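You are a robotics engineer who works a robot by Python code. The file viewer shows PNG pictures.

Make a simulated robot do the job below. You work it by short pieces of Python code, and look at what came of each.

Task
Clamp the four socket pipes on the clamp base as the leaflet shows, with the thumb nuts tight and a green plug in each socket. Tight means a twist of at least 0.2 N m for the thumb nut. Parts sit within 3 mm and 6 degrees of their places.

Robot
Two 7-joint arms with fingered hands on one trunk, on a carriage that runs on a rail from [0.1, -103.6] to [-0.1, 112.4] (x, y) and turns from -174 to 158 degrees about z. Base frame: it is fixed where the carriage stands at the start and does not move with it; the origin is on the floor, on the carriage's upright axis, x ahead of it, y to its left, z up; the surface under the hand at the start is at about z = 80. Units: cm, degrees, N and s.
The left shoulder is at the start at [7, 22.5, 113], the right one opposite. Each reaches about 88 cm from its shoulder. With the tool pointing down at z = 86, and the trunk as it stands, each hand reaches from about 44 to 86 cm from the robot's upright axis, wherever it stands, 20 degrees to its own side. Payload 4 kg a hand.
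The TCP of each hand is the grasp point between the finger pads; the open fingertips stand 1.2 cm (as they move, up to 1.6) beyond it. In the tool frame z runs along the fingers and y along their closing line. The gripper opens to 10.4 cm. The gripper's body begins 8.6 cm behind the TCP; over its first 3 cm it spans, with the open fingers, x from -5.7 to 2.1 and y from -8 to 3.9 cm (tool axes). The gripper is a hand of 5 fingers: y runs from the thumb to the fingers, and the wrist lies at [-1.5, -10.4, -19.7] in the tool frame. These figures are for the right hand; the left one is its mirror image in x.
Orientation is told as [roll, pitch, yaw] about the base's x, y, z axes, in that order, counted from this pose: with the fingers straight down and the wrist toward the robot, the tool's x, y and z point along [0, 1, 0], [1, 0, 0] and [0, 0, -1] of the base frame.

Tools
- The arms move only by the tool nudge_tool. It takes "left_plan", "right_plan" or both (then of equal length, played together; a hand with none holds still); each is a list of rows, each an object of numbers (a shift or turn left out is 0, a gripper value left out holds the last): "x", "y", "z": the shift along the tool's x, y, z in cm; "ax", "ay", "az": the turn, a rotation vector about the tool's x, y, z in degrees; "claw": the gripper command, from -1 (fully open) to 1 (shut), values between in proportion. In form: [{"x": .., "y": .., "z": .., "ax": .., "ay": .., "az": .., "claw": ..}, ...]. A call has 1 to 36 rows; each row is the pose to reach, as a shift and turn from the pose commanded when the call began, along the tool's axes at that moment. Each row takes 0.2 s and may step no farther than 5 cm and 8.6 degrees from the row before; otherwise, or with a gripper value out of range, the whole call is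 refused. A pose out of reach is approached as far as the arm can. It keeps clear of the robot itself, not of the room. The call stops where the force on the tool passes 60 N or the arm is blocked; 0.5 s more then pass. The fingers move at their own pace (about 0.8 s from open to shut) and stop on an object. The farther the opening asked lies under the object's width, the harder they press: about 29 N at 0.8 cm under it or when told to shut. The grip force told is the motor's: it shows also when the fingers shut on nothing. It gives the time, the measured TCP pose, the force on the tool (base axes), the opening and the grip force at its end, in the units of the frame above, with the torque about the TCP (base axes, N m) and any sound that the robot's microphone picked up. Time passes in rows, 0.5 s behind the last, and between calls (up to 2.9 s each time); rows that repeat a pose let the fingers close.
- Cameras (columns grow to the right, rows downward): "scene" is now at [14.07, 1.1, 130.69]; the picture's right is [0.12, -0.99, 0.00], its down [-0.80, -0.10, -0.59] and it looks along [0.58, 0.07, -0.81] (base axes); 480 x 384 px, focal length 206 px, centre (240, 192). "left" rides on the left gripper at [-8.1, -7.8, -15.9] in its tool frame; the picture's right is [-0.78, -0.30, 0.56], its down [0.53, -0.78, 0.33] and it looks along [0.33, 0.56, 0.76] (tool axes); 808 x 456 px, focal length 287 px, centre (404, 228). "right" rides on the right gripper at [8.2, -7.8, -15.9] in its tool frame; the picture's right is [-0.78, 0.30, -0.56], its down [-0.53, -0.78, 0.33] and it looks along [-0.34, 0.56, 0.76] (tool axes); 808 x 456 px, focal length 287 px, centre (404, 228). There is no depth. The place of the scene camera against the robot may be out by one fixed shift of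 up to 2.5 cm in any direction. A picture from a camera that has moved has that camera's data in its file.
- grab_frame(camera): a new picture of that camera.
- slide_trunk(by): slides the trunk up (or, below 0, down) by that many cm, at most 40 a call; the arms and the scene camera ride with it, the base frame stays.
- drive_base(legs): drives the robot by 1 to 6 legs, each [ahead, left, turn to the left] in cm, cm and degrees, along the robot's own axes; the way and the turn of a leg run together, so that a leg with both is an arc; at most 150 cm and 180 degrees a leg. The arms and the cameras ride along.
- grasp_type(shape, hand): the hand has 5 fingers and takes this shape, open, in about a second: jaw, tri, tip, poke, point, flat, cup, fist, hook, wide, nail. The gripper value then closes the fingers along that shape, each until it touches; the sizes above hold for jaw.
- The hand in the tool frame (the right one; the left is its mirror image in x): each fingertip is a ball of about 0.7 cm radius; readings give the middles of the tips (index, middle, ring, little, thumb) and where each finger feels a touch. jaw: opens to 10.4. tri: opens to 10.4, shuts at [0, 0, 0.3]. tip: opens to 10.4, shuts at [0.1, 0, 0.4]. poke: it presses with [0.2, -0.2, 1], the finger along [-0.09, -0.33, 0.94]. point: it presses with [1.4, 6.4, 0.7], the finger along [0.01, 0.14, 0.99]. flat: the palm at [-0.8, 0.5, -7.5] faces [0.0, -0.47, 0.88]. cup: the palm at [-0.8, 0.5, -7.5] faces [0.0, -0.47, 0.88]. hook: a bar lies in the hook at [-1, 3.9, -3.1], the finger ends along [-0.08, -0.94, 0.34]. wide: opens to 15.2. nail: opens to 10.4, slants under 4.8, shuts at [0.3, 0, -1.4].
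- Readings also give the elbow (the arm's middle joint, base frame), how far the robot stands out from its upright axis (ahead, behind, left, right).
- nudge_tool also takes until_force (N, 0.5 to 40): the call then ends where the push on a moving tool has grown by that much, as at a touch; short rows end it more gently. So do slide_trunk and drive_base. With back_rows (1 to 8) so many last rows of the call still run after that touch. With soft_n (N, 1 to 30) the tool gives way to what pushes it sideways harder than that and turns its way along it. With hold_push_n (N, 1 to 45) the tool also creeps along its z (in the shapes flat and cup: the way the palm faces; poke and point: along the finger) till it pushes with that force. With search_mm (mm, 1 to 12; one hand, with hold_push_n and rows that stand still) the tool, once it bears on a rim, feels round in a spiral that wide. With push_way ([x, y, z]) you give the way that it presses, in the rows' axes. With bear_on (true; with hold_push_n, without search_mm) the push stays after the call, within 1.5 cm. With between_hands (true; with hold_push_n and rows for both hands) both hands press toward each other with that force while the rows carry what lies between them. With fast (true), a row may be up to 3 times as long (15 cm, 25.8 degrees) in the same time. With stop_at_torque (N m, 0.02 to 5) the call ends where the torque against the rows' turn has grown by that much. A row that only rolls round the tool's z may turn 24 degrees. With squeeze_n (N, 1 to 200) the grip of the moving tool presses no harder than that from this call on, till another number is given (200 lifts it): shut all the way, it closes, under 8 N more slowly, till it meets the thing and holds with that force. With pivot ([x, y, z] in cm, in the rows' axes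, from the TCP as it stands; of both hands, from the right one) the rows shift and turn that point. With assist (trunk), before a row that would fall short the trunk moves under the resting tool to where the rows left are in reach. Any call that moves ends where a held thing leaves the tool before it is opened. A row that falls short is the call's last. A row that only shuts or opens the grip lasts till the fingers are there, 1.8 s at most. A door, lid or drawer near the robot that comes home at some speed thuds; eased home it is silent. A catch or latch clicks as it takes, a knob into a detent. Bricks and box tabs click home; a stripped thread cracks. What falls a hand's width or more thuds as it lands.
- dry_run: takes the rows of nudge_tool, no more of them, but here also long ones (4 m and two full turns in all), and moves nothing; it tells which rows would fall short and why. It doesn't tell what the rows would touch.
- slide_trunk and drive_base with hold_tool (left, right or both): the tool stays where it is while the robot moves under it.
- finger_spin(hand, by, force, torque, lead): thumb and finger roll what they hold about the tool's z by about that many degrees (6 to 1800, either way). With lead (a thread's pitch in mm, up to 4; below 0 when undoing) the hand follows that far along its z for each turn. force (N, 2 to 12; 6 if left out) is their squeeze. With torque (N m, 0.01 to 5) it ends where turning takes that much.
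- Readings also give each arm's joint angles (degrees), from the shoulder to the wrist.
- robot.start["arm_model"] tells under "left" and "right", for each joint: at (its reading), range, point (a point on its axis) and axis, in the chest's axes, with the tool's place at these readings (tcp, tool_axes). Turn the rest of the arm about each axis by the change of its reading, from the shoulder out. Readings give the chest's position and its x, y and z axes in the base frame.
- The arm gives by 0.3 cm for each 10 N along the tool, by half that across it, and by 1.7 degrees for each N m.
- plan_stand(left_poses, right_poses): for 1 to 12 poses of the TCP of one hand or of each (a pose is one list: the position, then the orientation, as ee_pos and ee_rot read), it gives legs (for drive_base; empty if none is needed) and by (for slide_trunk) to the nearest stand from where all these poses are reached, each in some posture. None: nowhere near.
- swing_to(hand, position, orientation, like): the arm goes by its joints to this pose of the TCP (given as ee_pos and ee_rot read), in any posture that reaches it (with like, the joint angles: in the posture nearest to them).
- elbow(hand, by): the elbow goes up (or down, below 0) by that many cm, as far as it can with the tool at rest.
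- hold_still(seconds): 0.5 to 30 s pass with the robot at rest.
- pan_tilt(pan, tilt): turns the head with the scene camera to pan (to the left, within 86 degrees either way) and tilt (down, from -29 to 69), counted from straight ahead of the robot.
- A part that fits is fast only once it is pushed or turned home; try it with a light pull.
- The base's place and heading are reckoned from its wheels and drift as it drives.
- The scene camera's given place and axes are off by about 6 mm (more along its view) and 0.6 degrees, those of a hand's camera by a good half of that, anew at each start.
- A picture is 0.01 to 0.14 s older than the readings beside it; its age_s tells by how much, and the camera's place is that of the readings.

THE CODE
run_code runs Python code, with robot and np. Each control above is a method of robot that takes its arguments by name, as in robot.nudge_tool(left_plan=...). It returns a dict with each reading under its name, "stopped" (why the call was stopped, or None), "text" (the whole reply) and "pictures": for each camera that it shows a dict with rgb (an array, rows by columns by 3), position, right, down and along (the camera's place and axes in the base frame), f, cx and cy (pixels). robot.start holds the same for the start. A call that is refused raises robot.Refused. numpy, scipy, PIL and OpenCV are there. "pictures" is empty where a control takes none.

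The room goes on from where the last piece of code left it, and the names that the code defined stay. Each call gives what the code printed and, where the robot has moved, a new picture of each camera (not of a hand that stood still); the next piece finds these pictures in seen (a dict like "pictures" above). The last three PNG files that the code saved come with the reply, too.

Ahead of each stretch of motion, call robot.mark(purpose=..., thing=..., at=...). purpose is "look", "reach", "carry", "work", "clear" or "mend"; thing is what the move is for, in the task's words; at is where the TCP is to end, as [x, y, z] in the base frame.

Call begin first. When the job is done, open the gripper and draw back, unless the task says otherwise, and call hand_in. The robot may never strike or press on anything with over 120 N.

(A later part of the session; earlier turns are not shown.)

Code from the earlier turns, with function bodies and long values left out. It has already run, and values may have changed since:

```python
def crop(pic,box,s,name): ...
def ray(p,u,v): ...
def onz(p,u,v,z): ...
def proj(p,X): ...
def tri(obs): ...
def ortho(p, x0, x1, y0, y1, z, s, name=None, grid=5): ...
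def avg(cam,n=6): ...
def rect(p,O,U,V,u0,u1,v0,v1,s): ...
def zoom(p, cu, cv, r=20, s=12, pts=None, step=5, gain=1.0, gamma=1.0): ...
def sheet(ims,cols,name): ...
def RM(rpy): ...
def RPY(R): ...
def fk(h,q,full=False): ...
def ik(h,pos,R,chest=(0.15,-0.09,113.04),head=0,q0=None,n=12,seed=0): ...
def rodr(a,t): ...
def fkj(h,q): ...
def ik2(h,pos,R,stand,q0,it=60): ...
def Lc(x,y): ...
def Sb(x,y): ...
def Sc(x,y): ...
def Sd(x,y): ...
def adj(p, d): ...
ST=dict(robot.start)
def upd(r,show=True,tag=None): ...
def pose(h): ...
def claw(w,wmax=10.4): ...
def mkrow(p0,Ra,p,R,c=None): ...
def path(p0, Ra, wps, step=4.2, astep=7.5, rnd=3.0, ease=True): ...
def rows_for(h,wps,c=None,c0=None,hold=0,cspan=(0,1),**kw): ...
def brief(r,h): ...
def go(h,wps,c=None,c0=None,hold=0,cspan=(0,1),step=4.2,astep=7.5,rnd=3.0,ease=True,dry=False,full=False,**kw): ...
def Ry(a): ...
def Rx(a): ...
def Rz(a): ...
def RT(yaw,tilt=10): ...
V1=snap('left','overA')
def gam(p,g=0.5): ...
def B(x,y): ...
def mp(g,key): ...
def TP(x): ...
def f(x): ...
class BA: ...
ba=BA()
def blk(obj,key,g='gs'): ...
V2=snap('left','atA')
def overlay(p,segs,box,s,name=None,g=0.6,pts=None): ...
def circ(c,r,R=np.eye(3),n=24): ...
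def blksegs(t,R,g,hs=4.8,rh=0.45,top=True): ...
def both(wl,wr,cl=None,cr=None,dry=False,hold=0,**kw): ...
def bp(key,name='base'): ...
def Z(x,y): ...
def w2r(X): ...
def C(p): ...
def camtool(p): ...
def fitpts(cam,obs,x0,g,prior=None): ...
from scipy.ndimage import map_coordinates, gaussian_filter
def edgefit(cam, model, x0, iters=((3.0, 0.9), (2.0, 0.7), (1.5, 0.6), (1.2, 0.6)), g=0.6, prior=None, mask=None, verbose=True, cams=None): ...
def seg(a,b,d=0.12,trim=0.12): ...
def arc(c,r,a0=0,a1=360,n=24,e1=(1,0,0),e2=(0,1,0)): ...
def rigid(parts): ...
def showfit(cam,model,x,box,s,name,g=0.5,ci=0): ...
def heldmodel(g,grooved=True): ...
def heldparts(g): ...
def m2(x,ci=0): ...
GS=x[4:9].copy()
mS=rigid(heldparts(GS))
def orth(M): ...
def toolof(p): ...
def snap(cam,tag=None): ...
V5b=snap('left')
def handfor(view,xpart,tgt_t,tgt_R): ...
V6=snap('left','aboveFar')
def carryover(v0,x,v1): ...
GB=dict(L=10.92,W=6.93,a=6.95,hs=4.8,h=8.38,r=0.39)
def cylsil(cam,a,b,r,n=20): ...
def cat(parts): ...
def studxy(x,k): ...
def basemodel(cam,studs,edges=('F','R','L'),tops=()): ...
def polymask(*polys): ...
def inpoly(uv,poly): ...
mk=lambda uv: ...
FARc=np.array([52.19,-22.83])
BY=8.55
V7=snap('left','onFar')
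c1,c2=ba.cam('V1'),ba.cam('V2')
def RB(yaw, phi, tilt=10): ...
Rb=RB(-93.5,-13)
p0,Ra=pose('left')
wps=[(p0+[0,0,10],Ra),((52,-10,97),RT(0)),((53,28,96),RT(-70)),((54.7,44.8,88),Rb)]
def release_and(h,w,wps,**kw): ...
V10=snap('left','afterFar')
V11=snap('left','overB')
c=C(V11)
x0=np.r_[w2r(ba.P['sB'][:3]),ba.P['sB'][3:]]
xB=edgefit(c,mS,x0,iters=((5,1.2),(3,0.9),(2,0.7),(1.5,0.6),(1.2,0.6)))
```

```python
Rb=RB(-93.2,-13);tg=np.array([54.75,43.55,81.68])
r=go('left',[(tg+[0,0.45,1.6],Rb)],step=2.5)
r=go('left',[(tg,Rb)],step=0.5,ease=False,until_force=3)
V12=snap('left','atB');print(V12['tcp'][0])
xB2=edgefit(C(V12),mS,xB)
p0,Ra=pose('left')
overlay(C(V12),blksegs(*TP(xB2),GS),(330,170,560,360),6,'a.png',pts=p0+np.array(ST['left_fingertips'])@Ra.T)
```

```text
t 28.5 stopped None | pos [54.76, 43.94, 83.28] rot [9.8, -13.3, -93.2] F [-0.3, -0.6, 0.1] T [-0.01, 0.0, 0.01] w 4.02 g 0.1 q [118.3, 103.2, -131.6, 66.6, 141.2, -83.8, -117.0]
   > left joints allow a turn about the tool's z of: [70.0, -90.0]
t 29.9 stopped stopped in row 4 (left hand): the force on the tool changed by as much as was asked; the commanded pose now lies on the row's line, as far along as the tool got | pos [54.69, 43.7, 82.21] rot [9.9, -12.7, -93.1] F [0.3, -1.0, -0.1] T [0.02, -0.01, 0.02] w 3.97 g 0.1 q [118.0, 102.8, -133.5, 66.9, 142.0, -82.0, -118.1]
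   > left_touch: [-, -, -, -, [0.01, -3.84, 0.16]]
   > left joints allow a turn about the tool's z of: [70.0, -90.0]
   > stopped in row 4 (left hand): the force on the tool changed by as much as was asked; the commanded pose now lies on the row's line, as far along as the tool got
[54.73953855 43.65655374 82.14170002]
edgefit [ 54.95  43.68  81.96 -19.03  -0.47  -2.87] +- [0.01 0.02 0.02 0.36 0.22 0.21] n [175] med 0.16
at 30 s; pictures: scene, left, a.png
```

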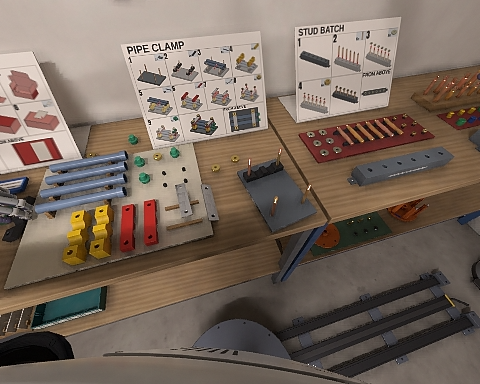

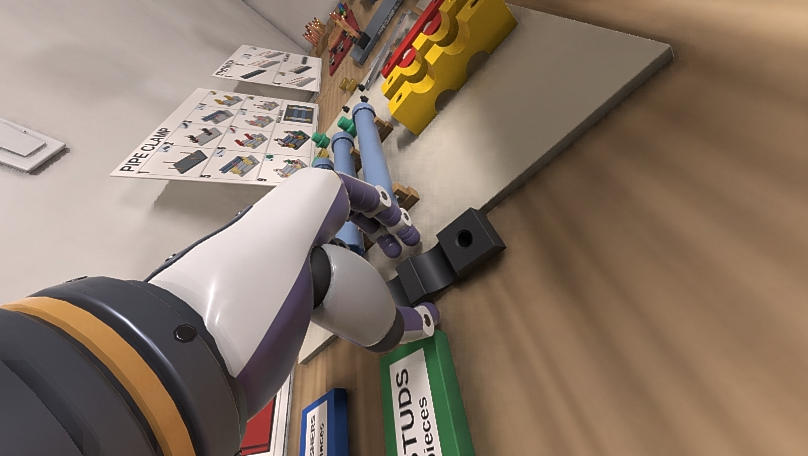

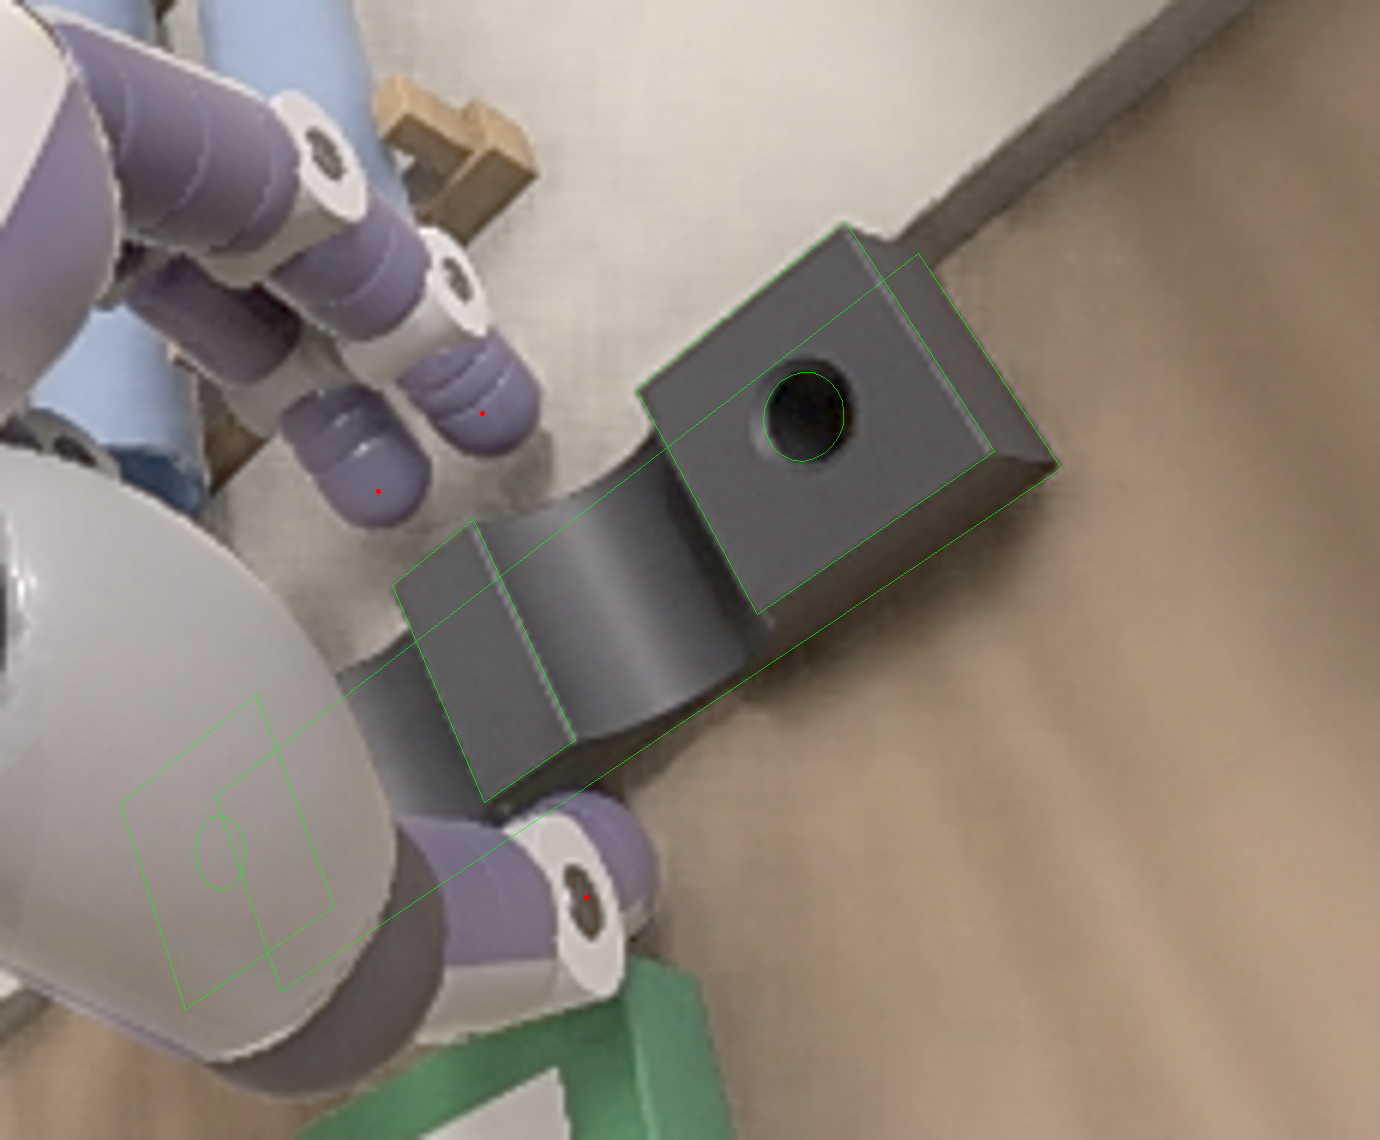

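```python
p0,Ra=pose('left');tg=np.array([54.72,43.5,81.66])
rows=[mkrow(p0,Ra,p0+[0,-0.08,0],Ra,claw(3.3)),mkrow(p0,Ra,(p0+tg)/2,Rb,claw(3.3)),mkrow(p0,Ra,tg,Rb,claw(3.3))]
r=upd(robot.nudge_tool(left_plan=rows,until_force=5),show=False);brief(r,'left')
r=upd(robot.nudge_tool(left_plan=[{'claw':1}],squeeze_n=20),show=False);brief(r,'left');print(ST['left_fingertips'])
V13=snap('left','gripB');print(V13['tcp'][0])
xB3=edgefit(C(V13),mS,xB2,iters=((5,1.2),(3,0.9),(2,0.7),(1.5,0.6),(1.2,0.6)))
showfit(C(V13),mS,xB3,(330,170,560,360),6,'a.png');
```

```text
t 32.1 stopped stopped in row 3 (left hand): the force on the tool changed by as much as was asked; the commanded pose now lies on the row's line, as far along as the tool got | pos [54.7, 43.46, 81.8] rot [9.9, -12.7, -93.1] F [-0.4, -0.7, -1.1] T [-0.03, -0.02, 0.01] w 3.1 g 0.0 q [117.9, 102.8, -134.1, 67.3, 142.3, -81.4, -118.5]
   > left_touch: [-, -, -, -, [-0.37, -2.68, 1.19]]
   > left joints allow a turn about the tool's z of: [70.0, -90.0]
   > stopped in row 3 (left hand): the force on the tool changed by as much as was asked; the commanded pose now lies on the row's line, as far along as the tool got
t 33.4 stopped None | pos [54.71, 43.45, 81.82] rot [9.8, -13.4, -93.2] F [0.4, -0.5, -0.1] T [-0.07, -0.01, 0.0] w 2.03 g 20.2 q [118.1, 102.6, -134.6, 66.7, 143.0, -81.8, -118.8]
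   > left_mean force: [-0.16, 0.55, -0.1]
   > left_touch: [[-0.82, 1.37, 0.41], [0.92, 1.36, 0.47], -, -, [0.11, -1.53, 0.37]]
   > left joints allow a turn about the tool's z of: [70.0, -90.0]
[[-0.98, 1.71, 0.43], [0.91, 1.84, 0.34], [2.48, -0.71, -6.15], [3.57, -0.74, -6.74], [-0.05, -1.92, 0.34]]
[54.53704163 43.5144087  81.88083631]
edgefit [ 54.84  43.94  81.92 -23.53   1.38  -2.69] +- [0.01 0.03 0.03 0.46 0.32 0.34] n [128] med 0.24
at 33 s; pictures: scene, left, a.png
```

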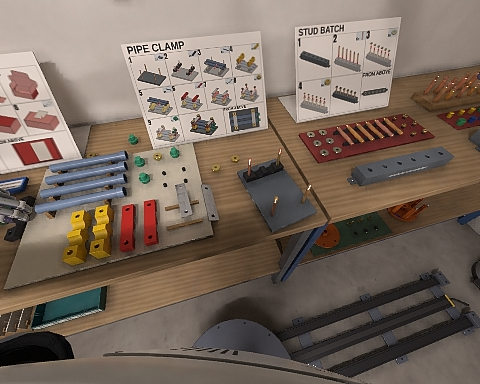

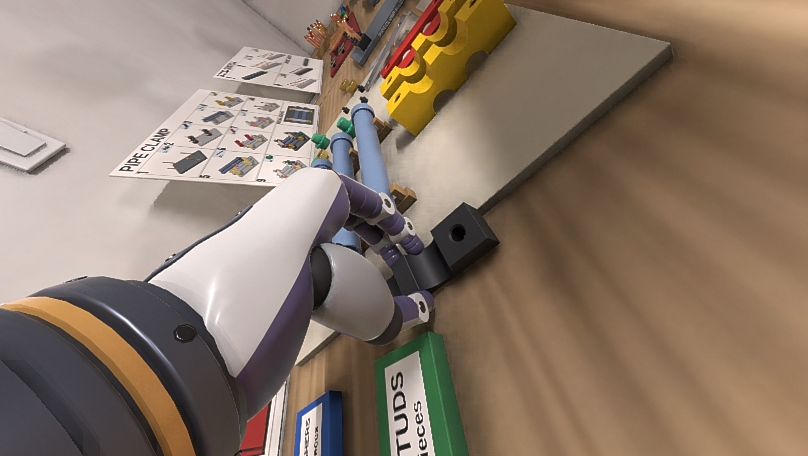

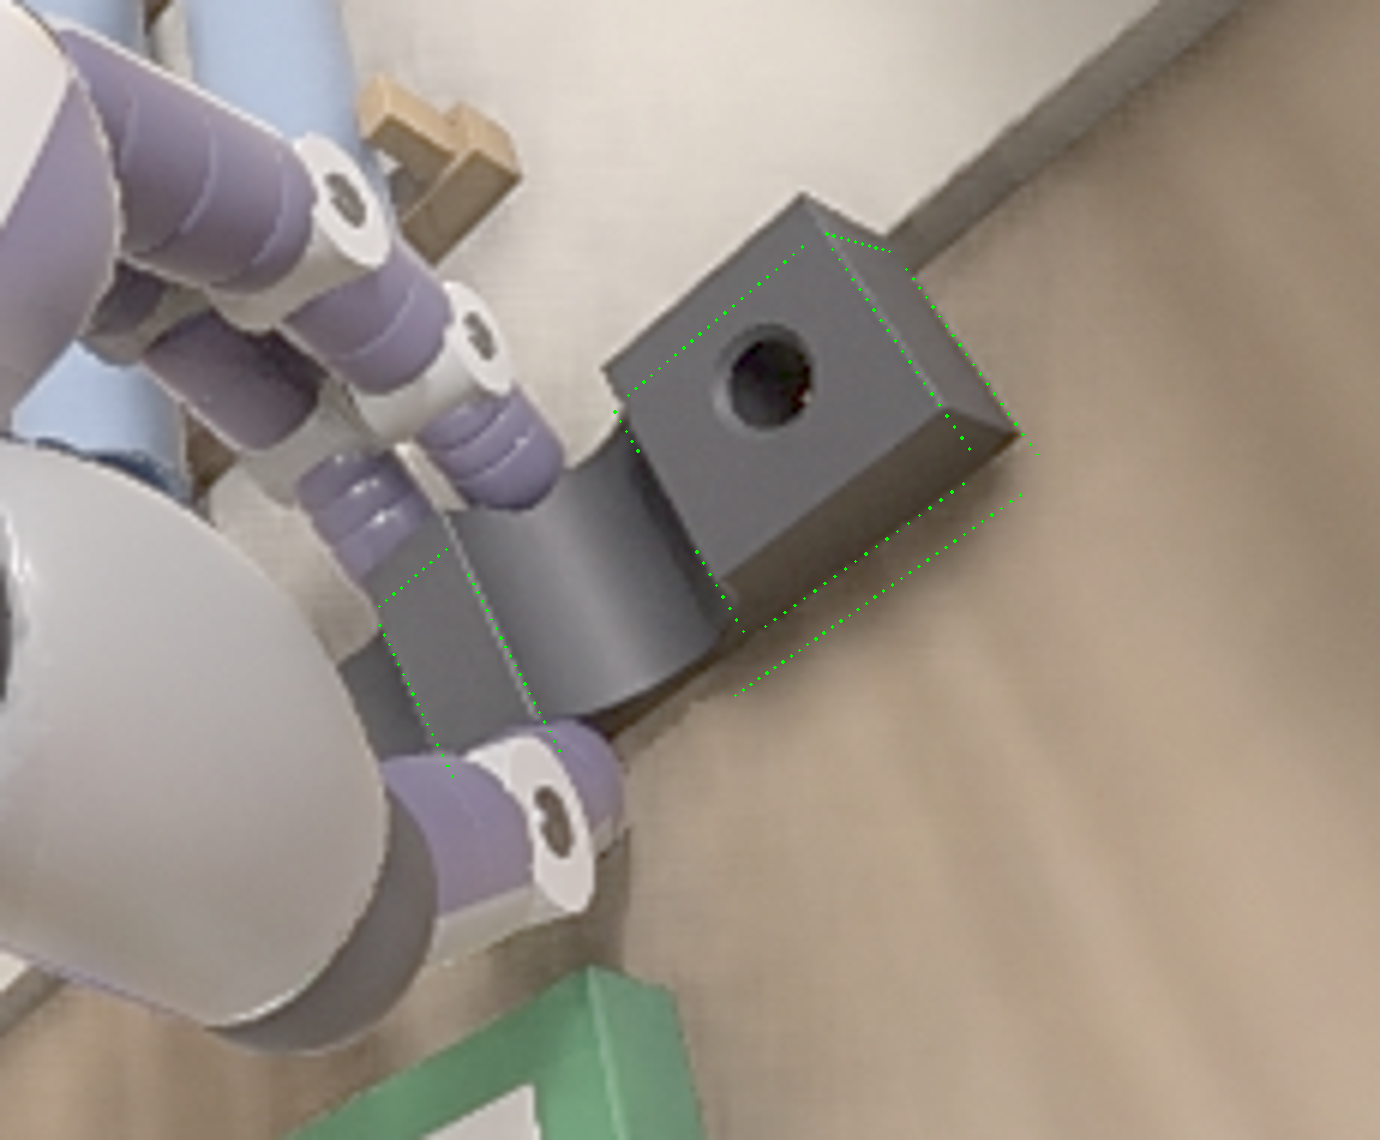

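```python
def gradmaps(c,sg,g=0.6):
    img=gaussian_filter((np.asarray(c['rgb'])/255.)**g,(sg,sg,0));gy,gx=np.gradient(img,axis=(0,1));return gx,gy
def escore(c,G,model,x,mask=None,cap=0.03):
    P_,T_=model(x);uv=proj(c,P_);t=proj(c,P_+0.01*T_)-uv;t/=np.linalg.norm(t,axis=1)[:,None]
    co=[uv[:,1]-0.5,uv[:,0]-0.5]
    d=np.stack([map_coordinates(G[0][...,k],co,order=1)*-t[:,1]+map_coordinates(G[1][...,k],co,order=1)*t[:,0] for k in range(3)],1)
    return np.tanh(np.linalg.norm(d,axis=1)/cap).mean()
def autofit(c,model,x0,sig,N=1500,top=5,seed=0,**kw):
    rng=np.random.default_rng(seed);G=gradmaps(c,1.5);G1=gradmaps(c,0.7)
    X=np.array(x0)+rng.normal(size=(N,len(x0)))*sig;X[0]=x0
    sc=np.array([escore(c,G,model,x,cap=0.02) for x in X]);best=[]
    for i in np.argsort(-sc)[:top]:
        x=edgefit(c,model,X[i],verbose=False,**kw);best.append((escore(c,G1,model,x),x))
    best.sort(key=lambda a:-a[0]);print('scores',[round(b[0],3) for b in best])
    return edgefit(c,model,best[0][1],iters=((1.5,0.6),(1.2,0.6)),**kw)
SG6=np.array([.2,.2,.15,3,2,2])
xB3=autofit(C(V13),mS,xB2,SG6)
showfit(C(V13),mS,xB3,(380,180,530,330),5,'a.png')
NEARc=FARc-2*6.95*np.array([np.cos(np.radians(BY)),np.sin(np.radians(BY))]);print(NEARc)
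hp=handfor(V13,xB3,np.r_[NEARc,93.0],Rz(BY+90));print(hp[0],RPY(hp[1]))
p0,Ra=pose('left')
wps=[(p0+[0,0.5,7],Ra),((50,30,96),RT(-70)),((42,-10,97),RT(0)),hp]
go('left',wps,dry=True);
```

```text
scores [np.float64(0.908), np.float64(0.886), np.float64(0.884), np.float64(0.884), np.float64(0.883)]
edgefit [ 54.85  43.4   82.09 -15.59   0.15  -0.99] +- [0.01 0.03 0.03 0.28 0.32 0.31] n [181] med 0.17
[ 38.44447767 -24.89654683]
[ 38.33113905 -25.23182553  92.83201548] [9.38770395 2.11254398 6.32575791]
21 left hand would fall short: row 10, 11, 12, 13, 14, 15, 16, 17, 18, 19, 20, 21 (row 10: joint 4 at its end (1 is at the shoulder); short by 1.7 cm and 3.0 degrees; another posture of the arm reaches the last pose; with assist the robot looks for a place from which the rows are in reach)
left fingertips at the last pose, as now bent (base frame): [[40.4, -25.9, 91.8], [40.2, -24.1, 92.1], [37.9, -23.9, 98.9], [37.8, -22.9, 99.6], [36.7, -25.5, 92.2]]
at 33 s; pictures: scene, a.png
```

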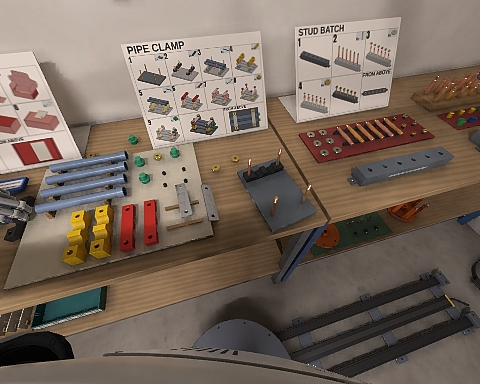

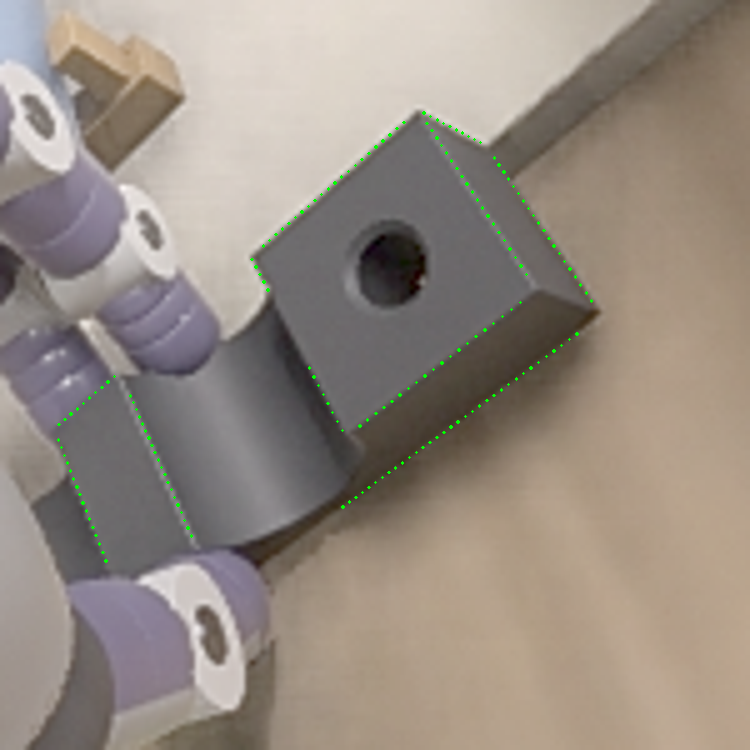

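```python
hp=handfor(V13,xB3,np.r_[NEARc+[0,1.5],95.0],Rz(BY+90))
wps=[(p0+[0,0.5,7],Ra),((56,25,95),RT(-65)),((53,-3,96),RT(-20)),hp]
r=go('left',wps,dry=True)
if 'every row is in reach' in r['text']:
    robot.mark(purpose='carry',thing='black saddle',at=[38.4,-25,82.8])
    r=go('left',wps,hold=1)
    V14=snap('left','hovB');x14=autofit(C(V14),mS,carryover(V13,xB3,V14),SG6*0.6)
    showfit(C(V14),mS,x14,(380,170,620,380),5,'a.png')
```

```text
21 every row is in reach
left fingertips at the last pose, as now bent (base frame): [[40.4, -24.4, 93.8], [40.2, -22.6, 94.1], [37.9, -22.4, 100.9], [37.8, -21.5, 101.6], [36.7, -24.0, 94.2]]
t 38.4 stopped None | pos [38.49, -23.84, 94.36] rot [9.5, 2.1, 6.5] F [0.4, 0.3, -1.0] T [-0.01, 0.0, 0.0] w 2.15 g 19.7 q [104.0, -4.1, -98.9, 96.6, 80.2, -106.8, 123.3]
   > left_touch: [[-0.79, 1.42, 0.39], [0.82, 1.3, 0.29], -, -, [-0.12, -1.49, 0.37]]
   > left joints allow a turn about the tool's z of: [240.0, -60.0]
scores [np.float64(0.913), np.float64(0.913), np.float64(0.913), np.float64(0.913), np.float64(0.913)]
edgefit [ 38.5  -23.57  94.66  -1.4   -0.61 100.53] +- [0.01 0.01 0.02 0.34 0.25 0.19] n [176] med 0.07
at 38 s; pictures: scene, left, a.png
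```

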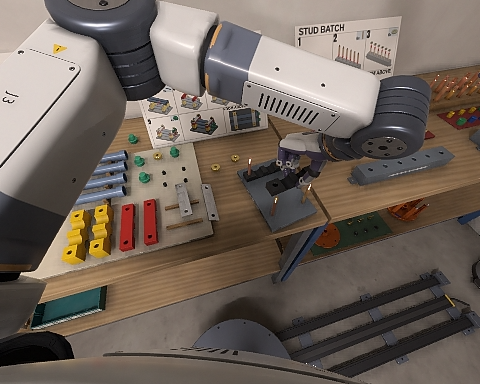

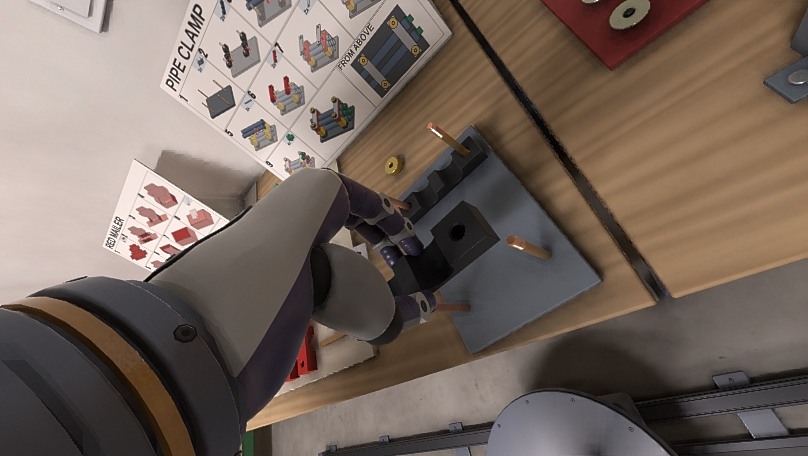

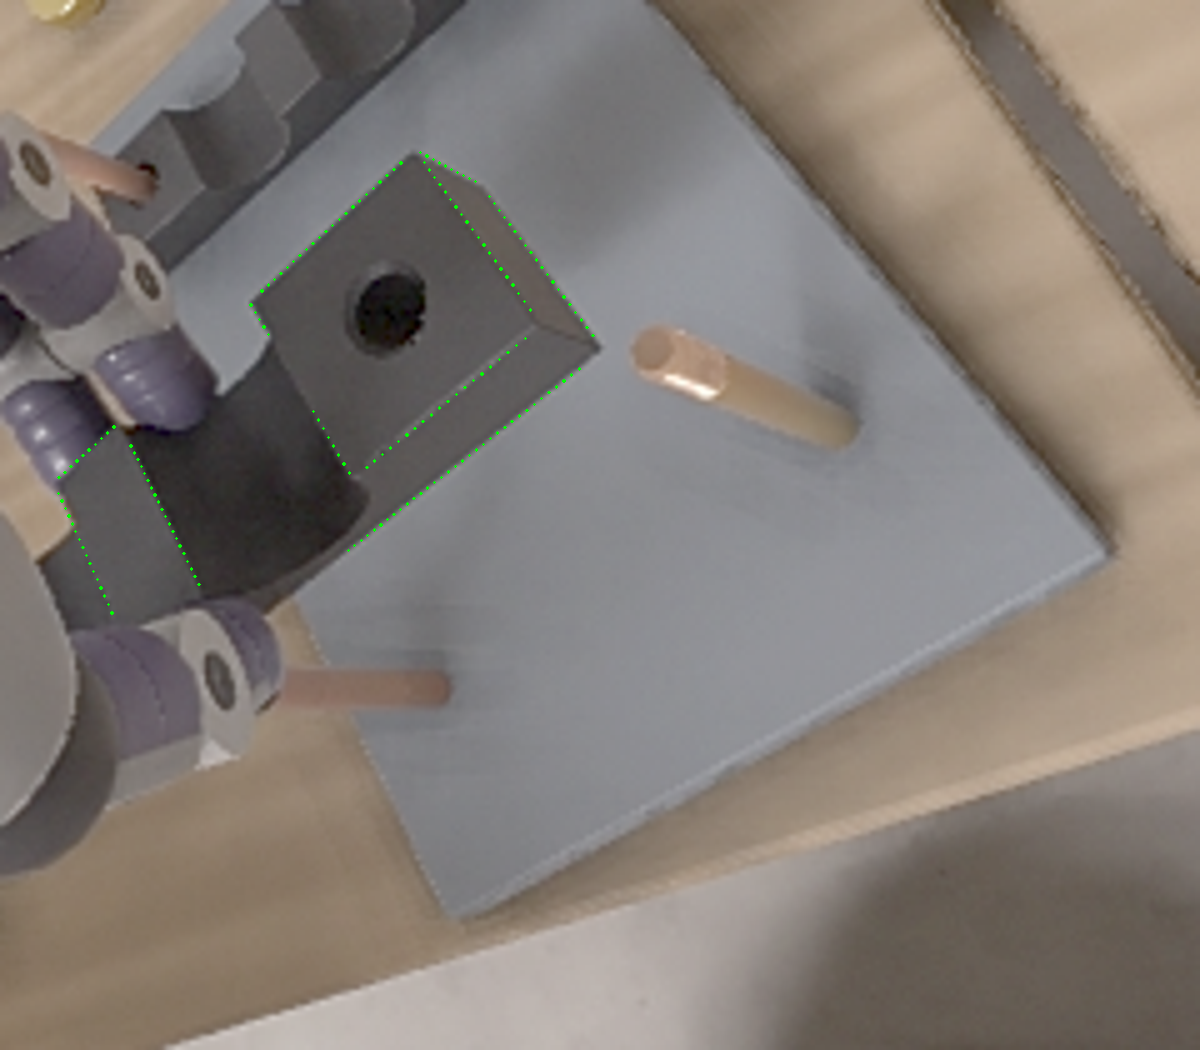

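```python
c=C(V14)
xb=np.array([45.32,-23.87,81.3,8.55])
def fitbase(c,studs,edges=('R','L','N'),mask=mk,free_a=False,z=81.3):
    a0=GB['a']
    def m(x):
        if free_a: GB['a']=x[3]
        return basemodel(c,studs,edges)(np.r_[x[:2],z,x[2]])
    x=edgefit(c,m,np.r_[xb[:2],xb[3],a0] if free_a else np.r_[xb[:2],xb[3]],mask=mask)
    m(x);xx=np.r_[x[:2],z,x[2]];print({k:studxy(xx,k)[:2].round(2) for k in('FL','FR','NL','NR')});GB['a']=a0
    return xx
x=fitbase(c,{'FR':(2.2,8),'NR':(0.4,8),'NL':(0.4,8),'FL':(2.2,6)},edges=(),free_a=True)
x=fitbase(c,{'FR':(2.2,8),'NR':(0.4,8),'NL':(0.4,8),'FL':(2.2,6)},free_a=True)
print('NR top',[onz(c,510.6,240,z).round(2) for z in(89.6,89.7,89.8)])
tops=[studxy(x,k)+[0,0,8.38] for k in('FL','FR','NL','NR')]
overlay(c,[circ(t,0.3) for t in tops]+[circ(t-[0,0,8.38],0.39) for t in tops],(380,100,620,380),4.5,'a.png');
```

```text
edgefit [ 45.36 -23.79   8.5    7.  ] +- [0.05 0.02 0.08 0.05] n [205] med 0.21
{'FL': array([ 51.57, -18.  ]), 'FR': array([ 52.99, -27.5 ]), 'NL': array([ 37.73, -20.07]), 'NR': array([ 39.14, -29.57])}
edgefit [ 45.17 -23.88   8.3    6.85] +- [0.01 0.01 0.05 0.02] n [303] med 0.3
{'FL': array([ 51.26, -18.14]), 'FR': array([ 52.64, -27.64]), 'NL': array([ 37.7 , -20.12]), 'NR': array([ 39.08, -29.62])}
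NR top [array([ 39.16, -29.55,  89.6 ]), array([ 39.12, -29.58,  89.7 ]), array([ 39.09, -29.61,  89.8 ])]
at 38 s; pictures: a.png
```

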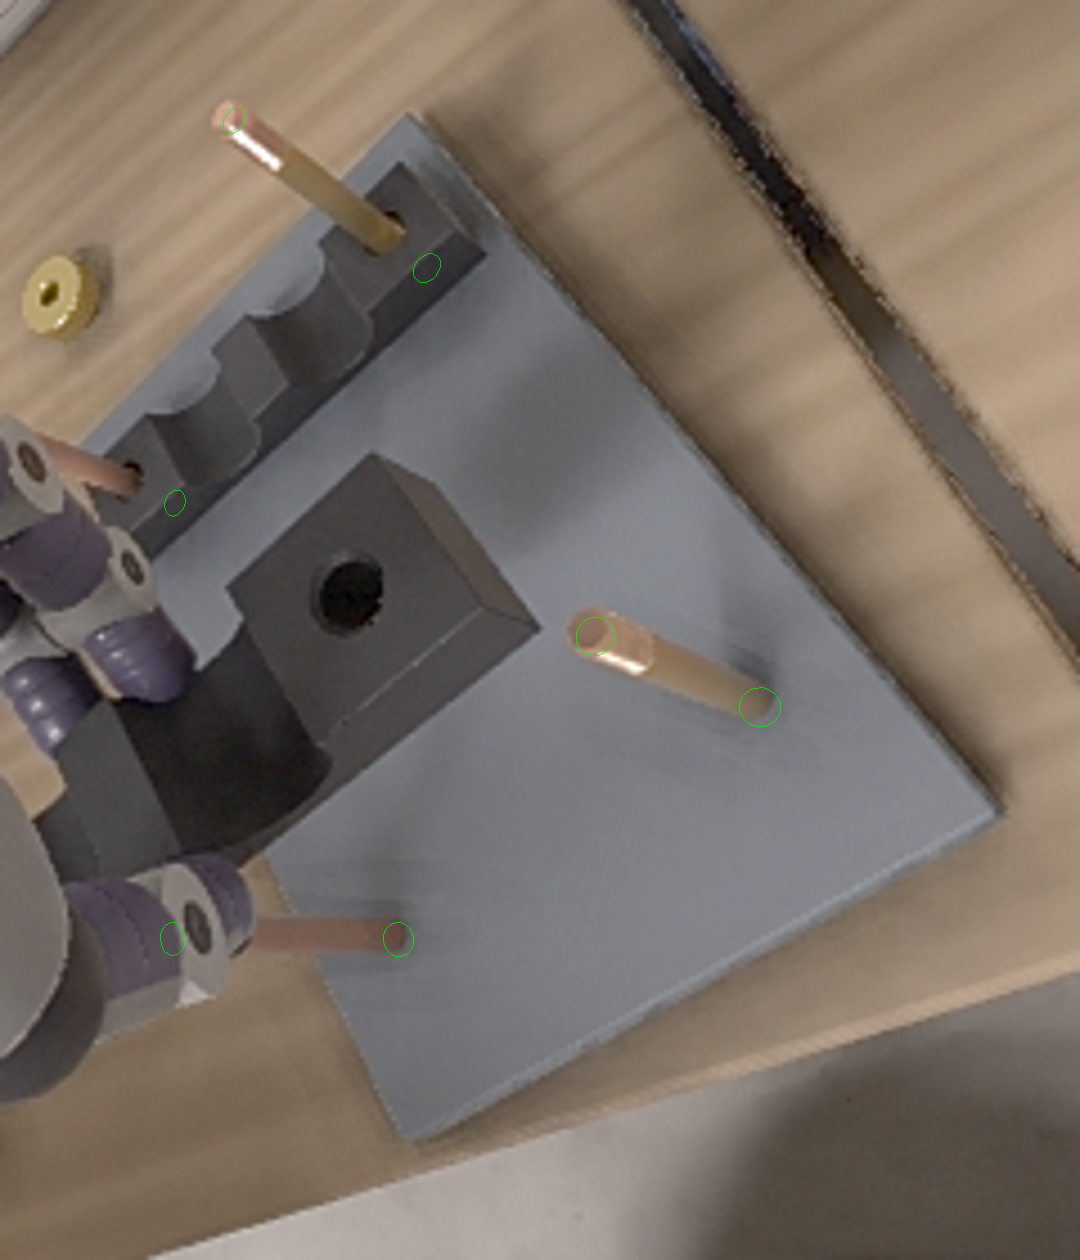

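```python
GB.update(a=7.0,L=11.0,W=7.0);xb=np.array([45.36,-23.79,81.3,8.5]);BY=8.5
NEARc=np.array([38.43,-24.82]);FARc=np.array([52.27,-22.76]);ZT=89.7
def holes(x,H):
    t,R=TP(x);return [(t+R@[s*4.8,0,-H]).round(2) for s in(1,-1)]
def align(view,x,model,cen,H,gap=0.6):
    hp=handfor(view,x,np.r_[cen,ZT+gap+H],Rz(BY+90))
    go('left',[hp],step=1.6,astep=2.5,hold=1)
    v=snap('left');x=edgefit(C(v),model,carryover(view,x,v));print('holes',holes(x,H));return v,x
def thread(view,x,model,cen,H,depth=1.8,f=4):
    t,_=TP(x);h1=handfor(view,x,np.r_[cen,max(t[2]-0.3,ZT+H+0.25)],Rz(BY+90));h2=handfor(view,x,np.r_[cen,ZT+H-depth],Rz(BY+90))
    r=go('left',[h1,h2],step=0.45,astep=1.2,rnd=0.1,ease=False,until_force=f)
    v=snap('left');x=edgefit(C(v),model,carryover(view,x,v));print('holes',holes(x,H));return v,x,r
v,x=align(V14,x14,mS,NEARc,GS[2])
v,x,r=thread(v,x,mS,NEARc,GS[2],depth=2.2)
showfit(C(v),mS,x,(380,170,600,370),5,'a.png');
```

```text
t 39.3 stopped None | pos [38.42, -25.0, 91.69] rot [9.1, 3.5, 4.2] F [0.0, 1.1, -0.8] T [-0.03, 0.0, 0.03] w 2.06 g 19.6 q [98.1, -4.7, -98.6, 94.9, 74.3, -106.1, 121.0]
   > left_touch: [[-0.85, 1.41, 0.41], [0.73, 1.35, 0.35], -, -, [-0.02, -1.49, 0.36]]
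   > left joints allow a turn about the tool's z of: [230.0, -60.0]
edgefit [ 38.54 -24.81  91.94   3.16  -0.88  97.04] +- [0.01 0.01 0.02 0.27 0.24 0.17] n [184] med 0.1
holes [array([ 37.86, -20.03,  90.31]), array([ 39.04, -29.55,  90.17])]
t 41.5 stopped None | pos [38.42, -24.96, 88.89] rot [8.2, 0.2, 5.9] F [-0.3, 0.2, -0.4] T [-0.01, -0.01, 0.01] w 2.06 g 20.1 q [93.6, -5.9, -99.3, 95.5, 68.4, -109.0, 125.0]
   > left_touch: [[-0.9, 1.41, 0.38], [0.78, 1.35, 0.42], -, -, [0.0, -1.5, 0.27]]
   > left joints allow a turn about the tool's z of: [240.0, -60.0]
edgefit [ 38.26 -24.86  89.21  -0.17   0.95  98.82] +- [0.02 0.01 0.02 0.28 0.22 0.17] n [182] med 0.09
holes [array([ 37.54, -20.15,  87.43]), array([ 39.01, -29.63,  87.59])]
at 41 s; pictures: scene, left, a.png
```

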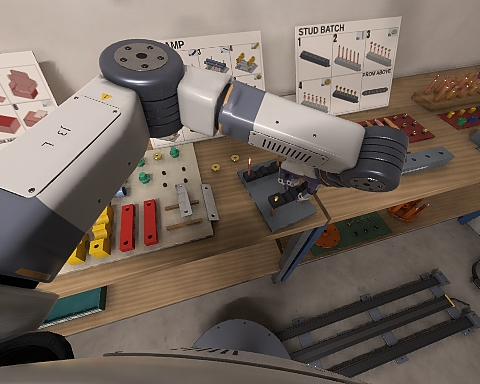

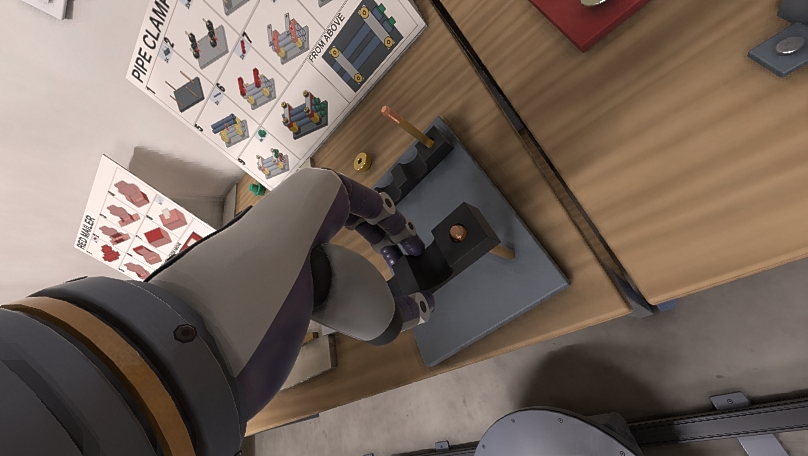

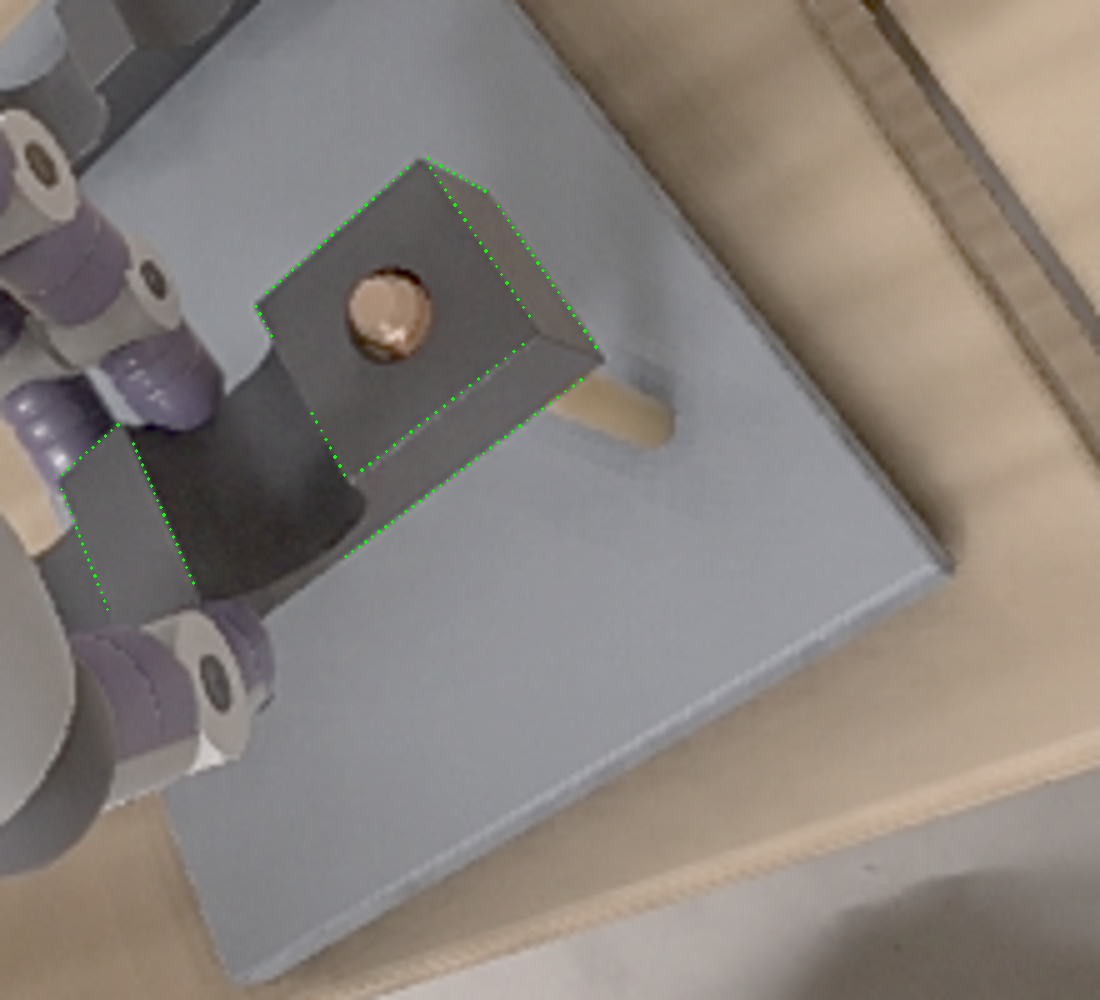

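```python
def seat(view,x,model,cen,ztop,f=6,over=0.3):
    t,_=TP(x);h1=handfor(view,x,np.r_[cen,t[2]-0.8],Rz(BY+90));h2=handfor(view,x,np.r_[cen,ztop-over],Rz(BY+90))
    r=go('left',[h1,h2],step=0.5,astep=1.2,rnd=0.1,ease=False,until_force=f)
    v=snap('left');x=edgefit(C(v),model,carryover(view,x,v));return v,x,r
v,x,r=seat(v,x,mS,NEARc+[-0.04,0],83.0)
V15=v
```

```text
t 45.1 stopped stopped in row 14 (left hand): the force on the tool changed by as much as was asked; the commanded pose now lies on the row's line, as far along as the tool got | pos [38.49, -24.98, 82.82] rot [9.3, 0.4, 5.3] F [-0.1, -0.2, 1.6] T [-0.01, 0.04, 0.01] w 2.04 g 19.9 q [82.3, -5.9, -99.5, 92.5, 57.2, -110.6, 122.1]
   > left_touch: [[-0.91, 1.47, 0.33], [0.84, 1.31, 0.4], -, -, [-0.04, -1.48, 0.28]]
   > left joints allow a turn about the tool's z of: [240.0, -60.0]
   > stopped in row 14 (left hand): the force on the tool changed by as much as was asked; the commanded pose now lies on the row's line, as far along as the tool got
edgefit [ 38.44 -24.77  83.12   0.57  -0.45  98.4 ] +- [0.02 0.01 0.02 0.28 0.26 0.19] n [170] med 0.08
at 45 s; pictures: scene, left
```

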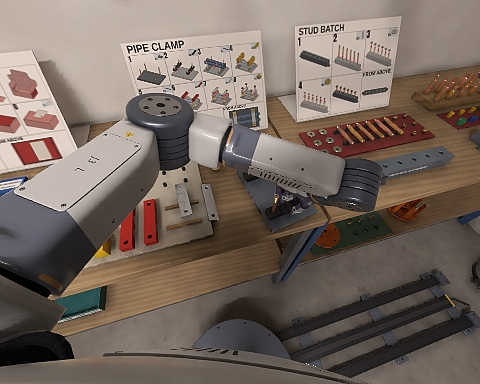

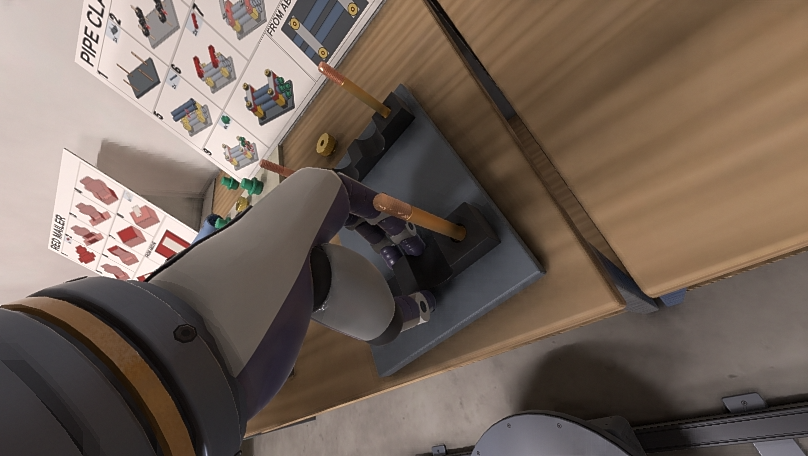

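```python
O=ba.P['leafBL'];U=ba.P['leafBR']-O;print(O,np.linalg.norm(U));U=np.array([0,-1.,0]);V=ba.P['leafTR']-ba.P['leafBR'];print(V,np.linalg.norm(V));V[1]=0;V/=np.linalg.norm(V)
O=w2r(O);O[2]=80.1
ims=[rect(gam(C(vv),0.6),O,U,V,27,42,0.5,9.5,50) for vv in (V5b,V6,V7,V10)]
sheet(ims,2,'a.png')
```

```text
[73.76227026  9.49446055 80.46131182] 42.04526549186057
[15.45361294  0.02329069 25.92037655] 30.17748524643161
at 45 s; pictures: a.png
```

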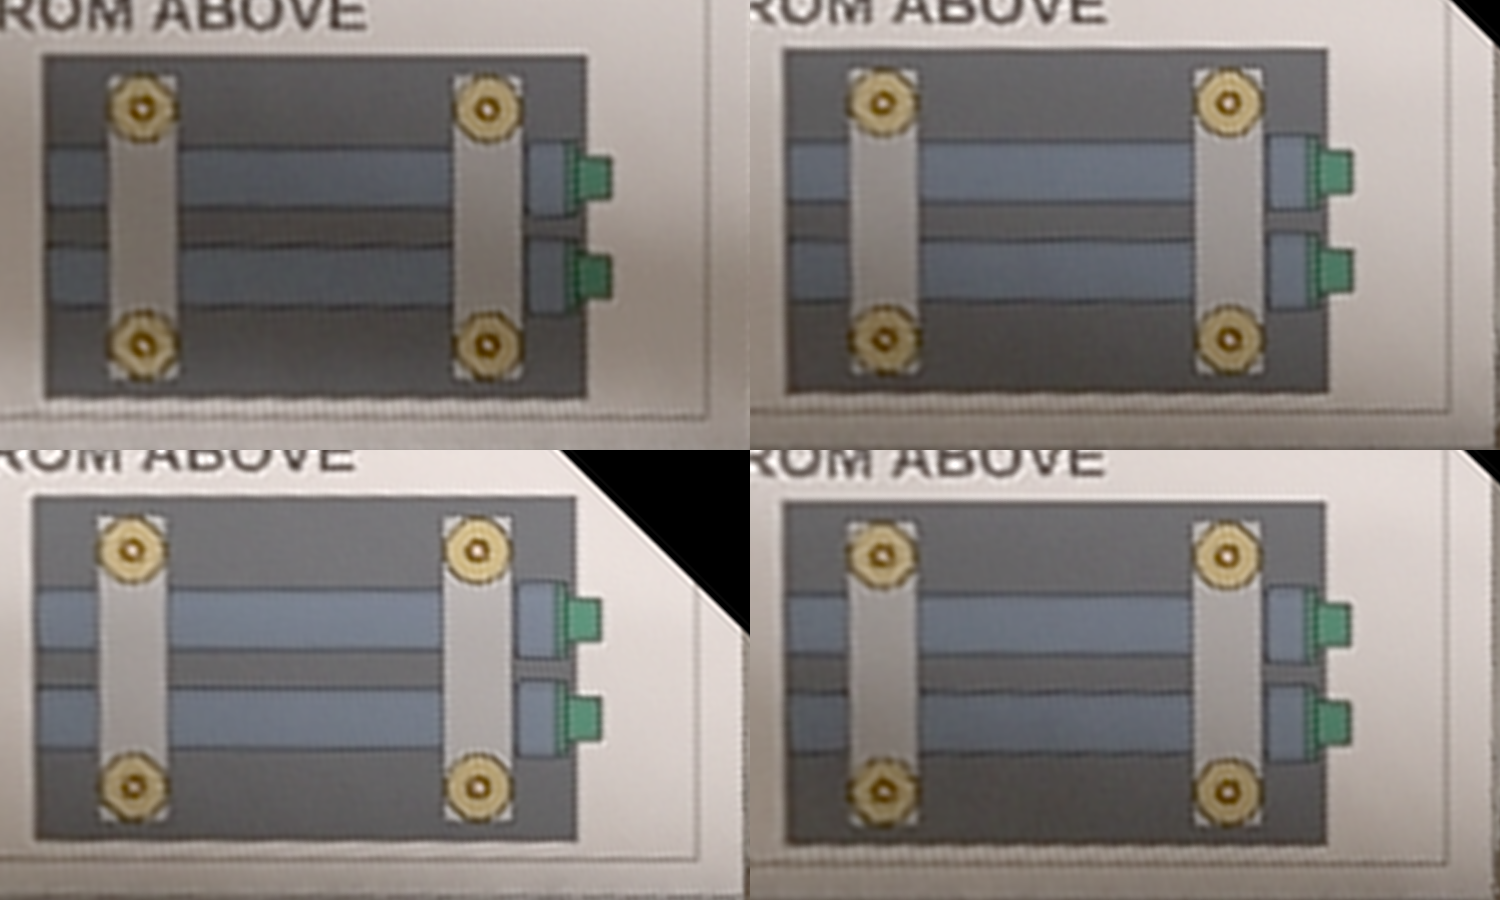

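```python
im=np.asarray(rect(gam(C(V7),0.6),O,U,V,27,42,0.5,9.5,100)).astype(float).mean(2)
from scipy.signal import argrelmin
for y0,y1 in((320,370),(520,570)):
    pr=im[y0:y1].mean(0);k=argrelmin(pr,order=4)[0];print([(int(i),int(pr[i])) for i in k if pr[i]<np.percentile(pr[max(0,i-25):i+25],75)-5])
pr=im[195:208].mean(0);print([int(i) for i in argrelmin(-pr,order=8)[0] if 240<i<290 or 930<i<980])
# pipe model: x = centre(3), yaw, pitch ; axis points from socket to plain end
PP=dict(L=21.0,r=1.25,rc=1.55,lc=1.55)
def paxis(x): return np.array([np.cos(np.radians(x[4]))*np.cos(np.radians(x[3])),np.cos(np.radians(x[4]))*np.sin(np.radians(x[3])),np.sin(np.radians(x[4]))])
def rim(cam,c,a,r,half=None,n=14):
    d=np.array(cam['position'])-c;d-=a*(d@a);d/=np.linalg.norm(d);e=np.cross(a,d)
    return arc(c,r,-75,75,n,d,e) if half=='near' else arc(c,r,0,360,2*n,d,e)
def pipemodel(cam,span=(-8.7,10.3),ends=('mouth','shoulder','plain'),pp=None):
    def m(x):
        p=pp(x) if pp else PP
        a=paxis(x);c=np.array(x[:3]);h=p['L']/2
        parts=cylsil(cam,c+a*span[0],c+a*span[1],p['r'],int((span[1]-span[0])*3))
        if 'mouth' in ends: parts+=cylsil(cam,c-a*(h-0.2),c-a*(h-p['lc']+0.2),p['rc'],6)+[rim(cam,c-a*h,a,p['rc'],'near')]
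        if 'shoulder' in ends: parts+=[rim(cam,c-a*(h-p['lc']),a,p['rc'],'near')]
        if 'plain' in ends: parts+=[rim(cam,c+a*h,a,p['r'],'near')]
        return cat(parts)
    return m
cL=ba.cam('L')
cs=[cL,C(V11)]
def w2rcam(c):
    d=ba.P['dr1'];R=Rz(d[2]);q=dict(c);q['position']=w2r(c['position'])
    for k in('right','down','along'): q[k]=c[k]@R
    return q
cL=w2rcam(cL);c1=w2rcam(ba.cam('V1'))
guess=[np.array([x_,27.3,83.6,90,0]) for x_ in(54.9,59.85,64.8,69.75)]
ims=[]
for c,box in((cL,(380,170,560,350)),(C(V11),(330,110,510,290)),(c1,(500,0,680,180))):
    ims.append(showfit(c,lambda x:cat([pipemodel(c)(g) for g in guess]),None,box,4,None,g=0.8))
sheet(ims,2,'a.png')
```

```text
[(73, 98), (189, 109), (339, 112), (880, 113), (1030, 93), (1113, 103), (1131, 84), (1196, 94), (1393, 190)]
[(77, 90), (191, 102), (341, 102), (881, 105), (1031, 87), (1114, 98), (1132, 81), (1196, 89), (1393, 181), (1490, 134)]
[264, 953]
at 45 s; pictures: a.png
```

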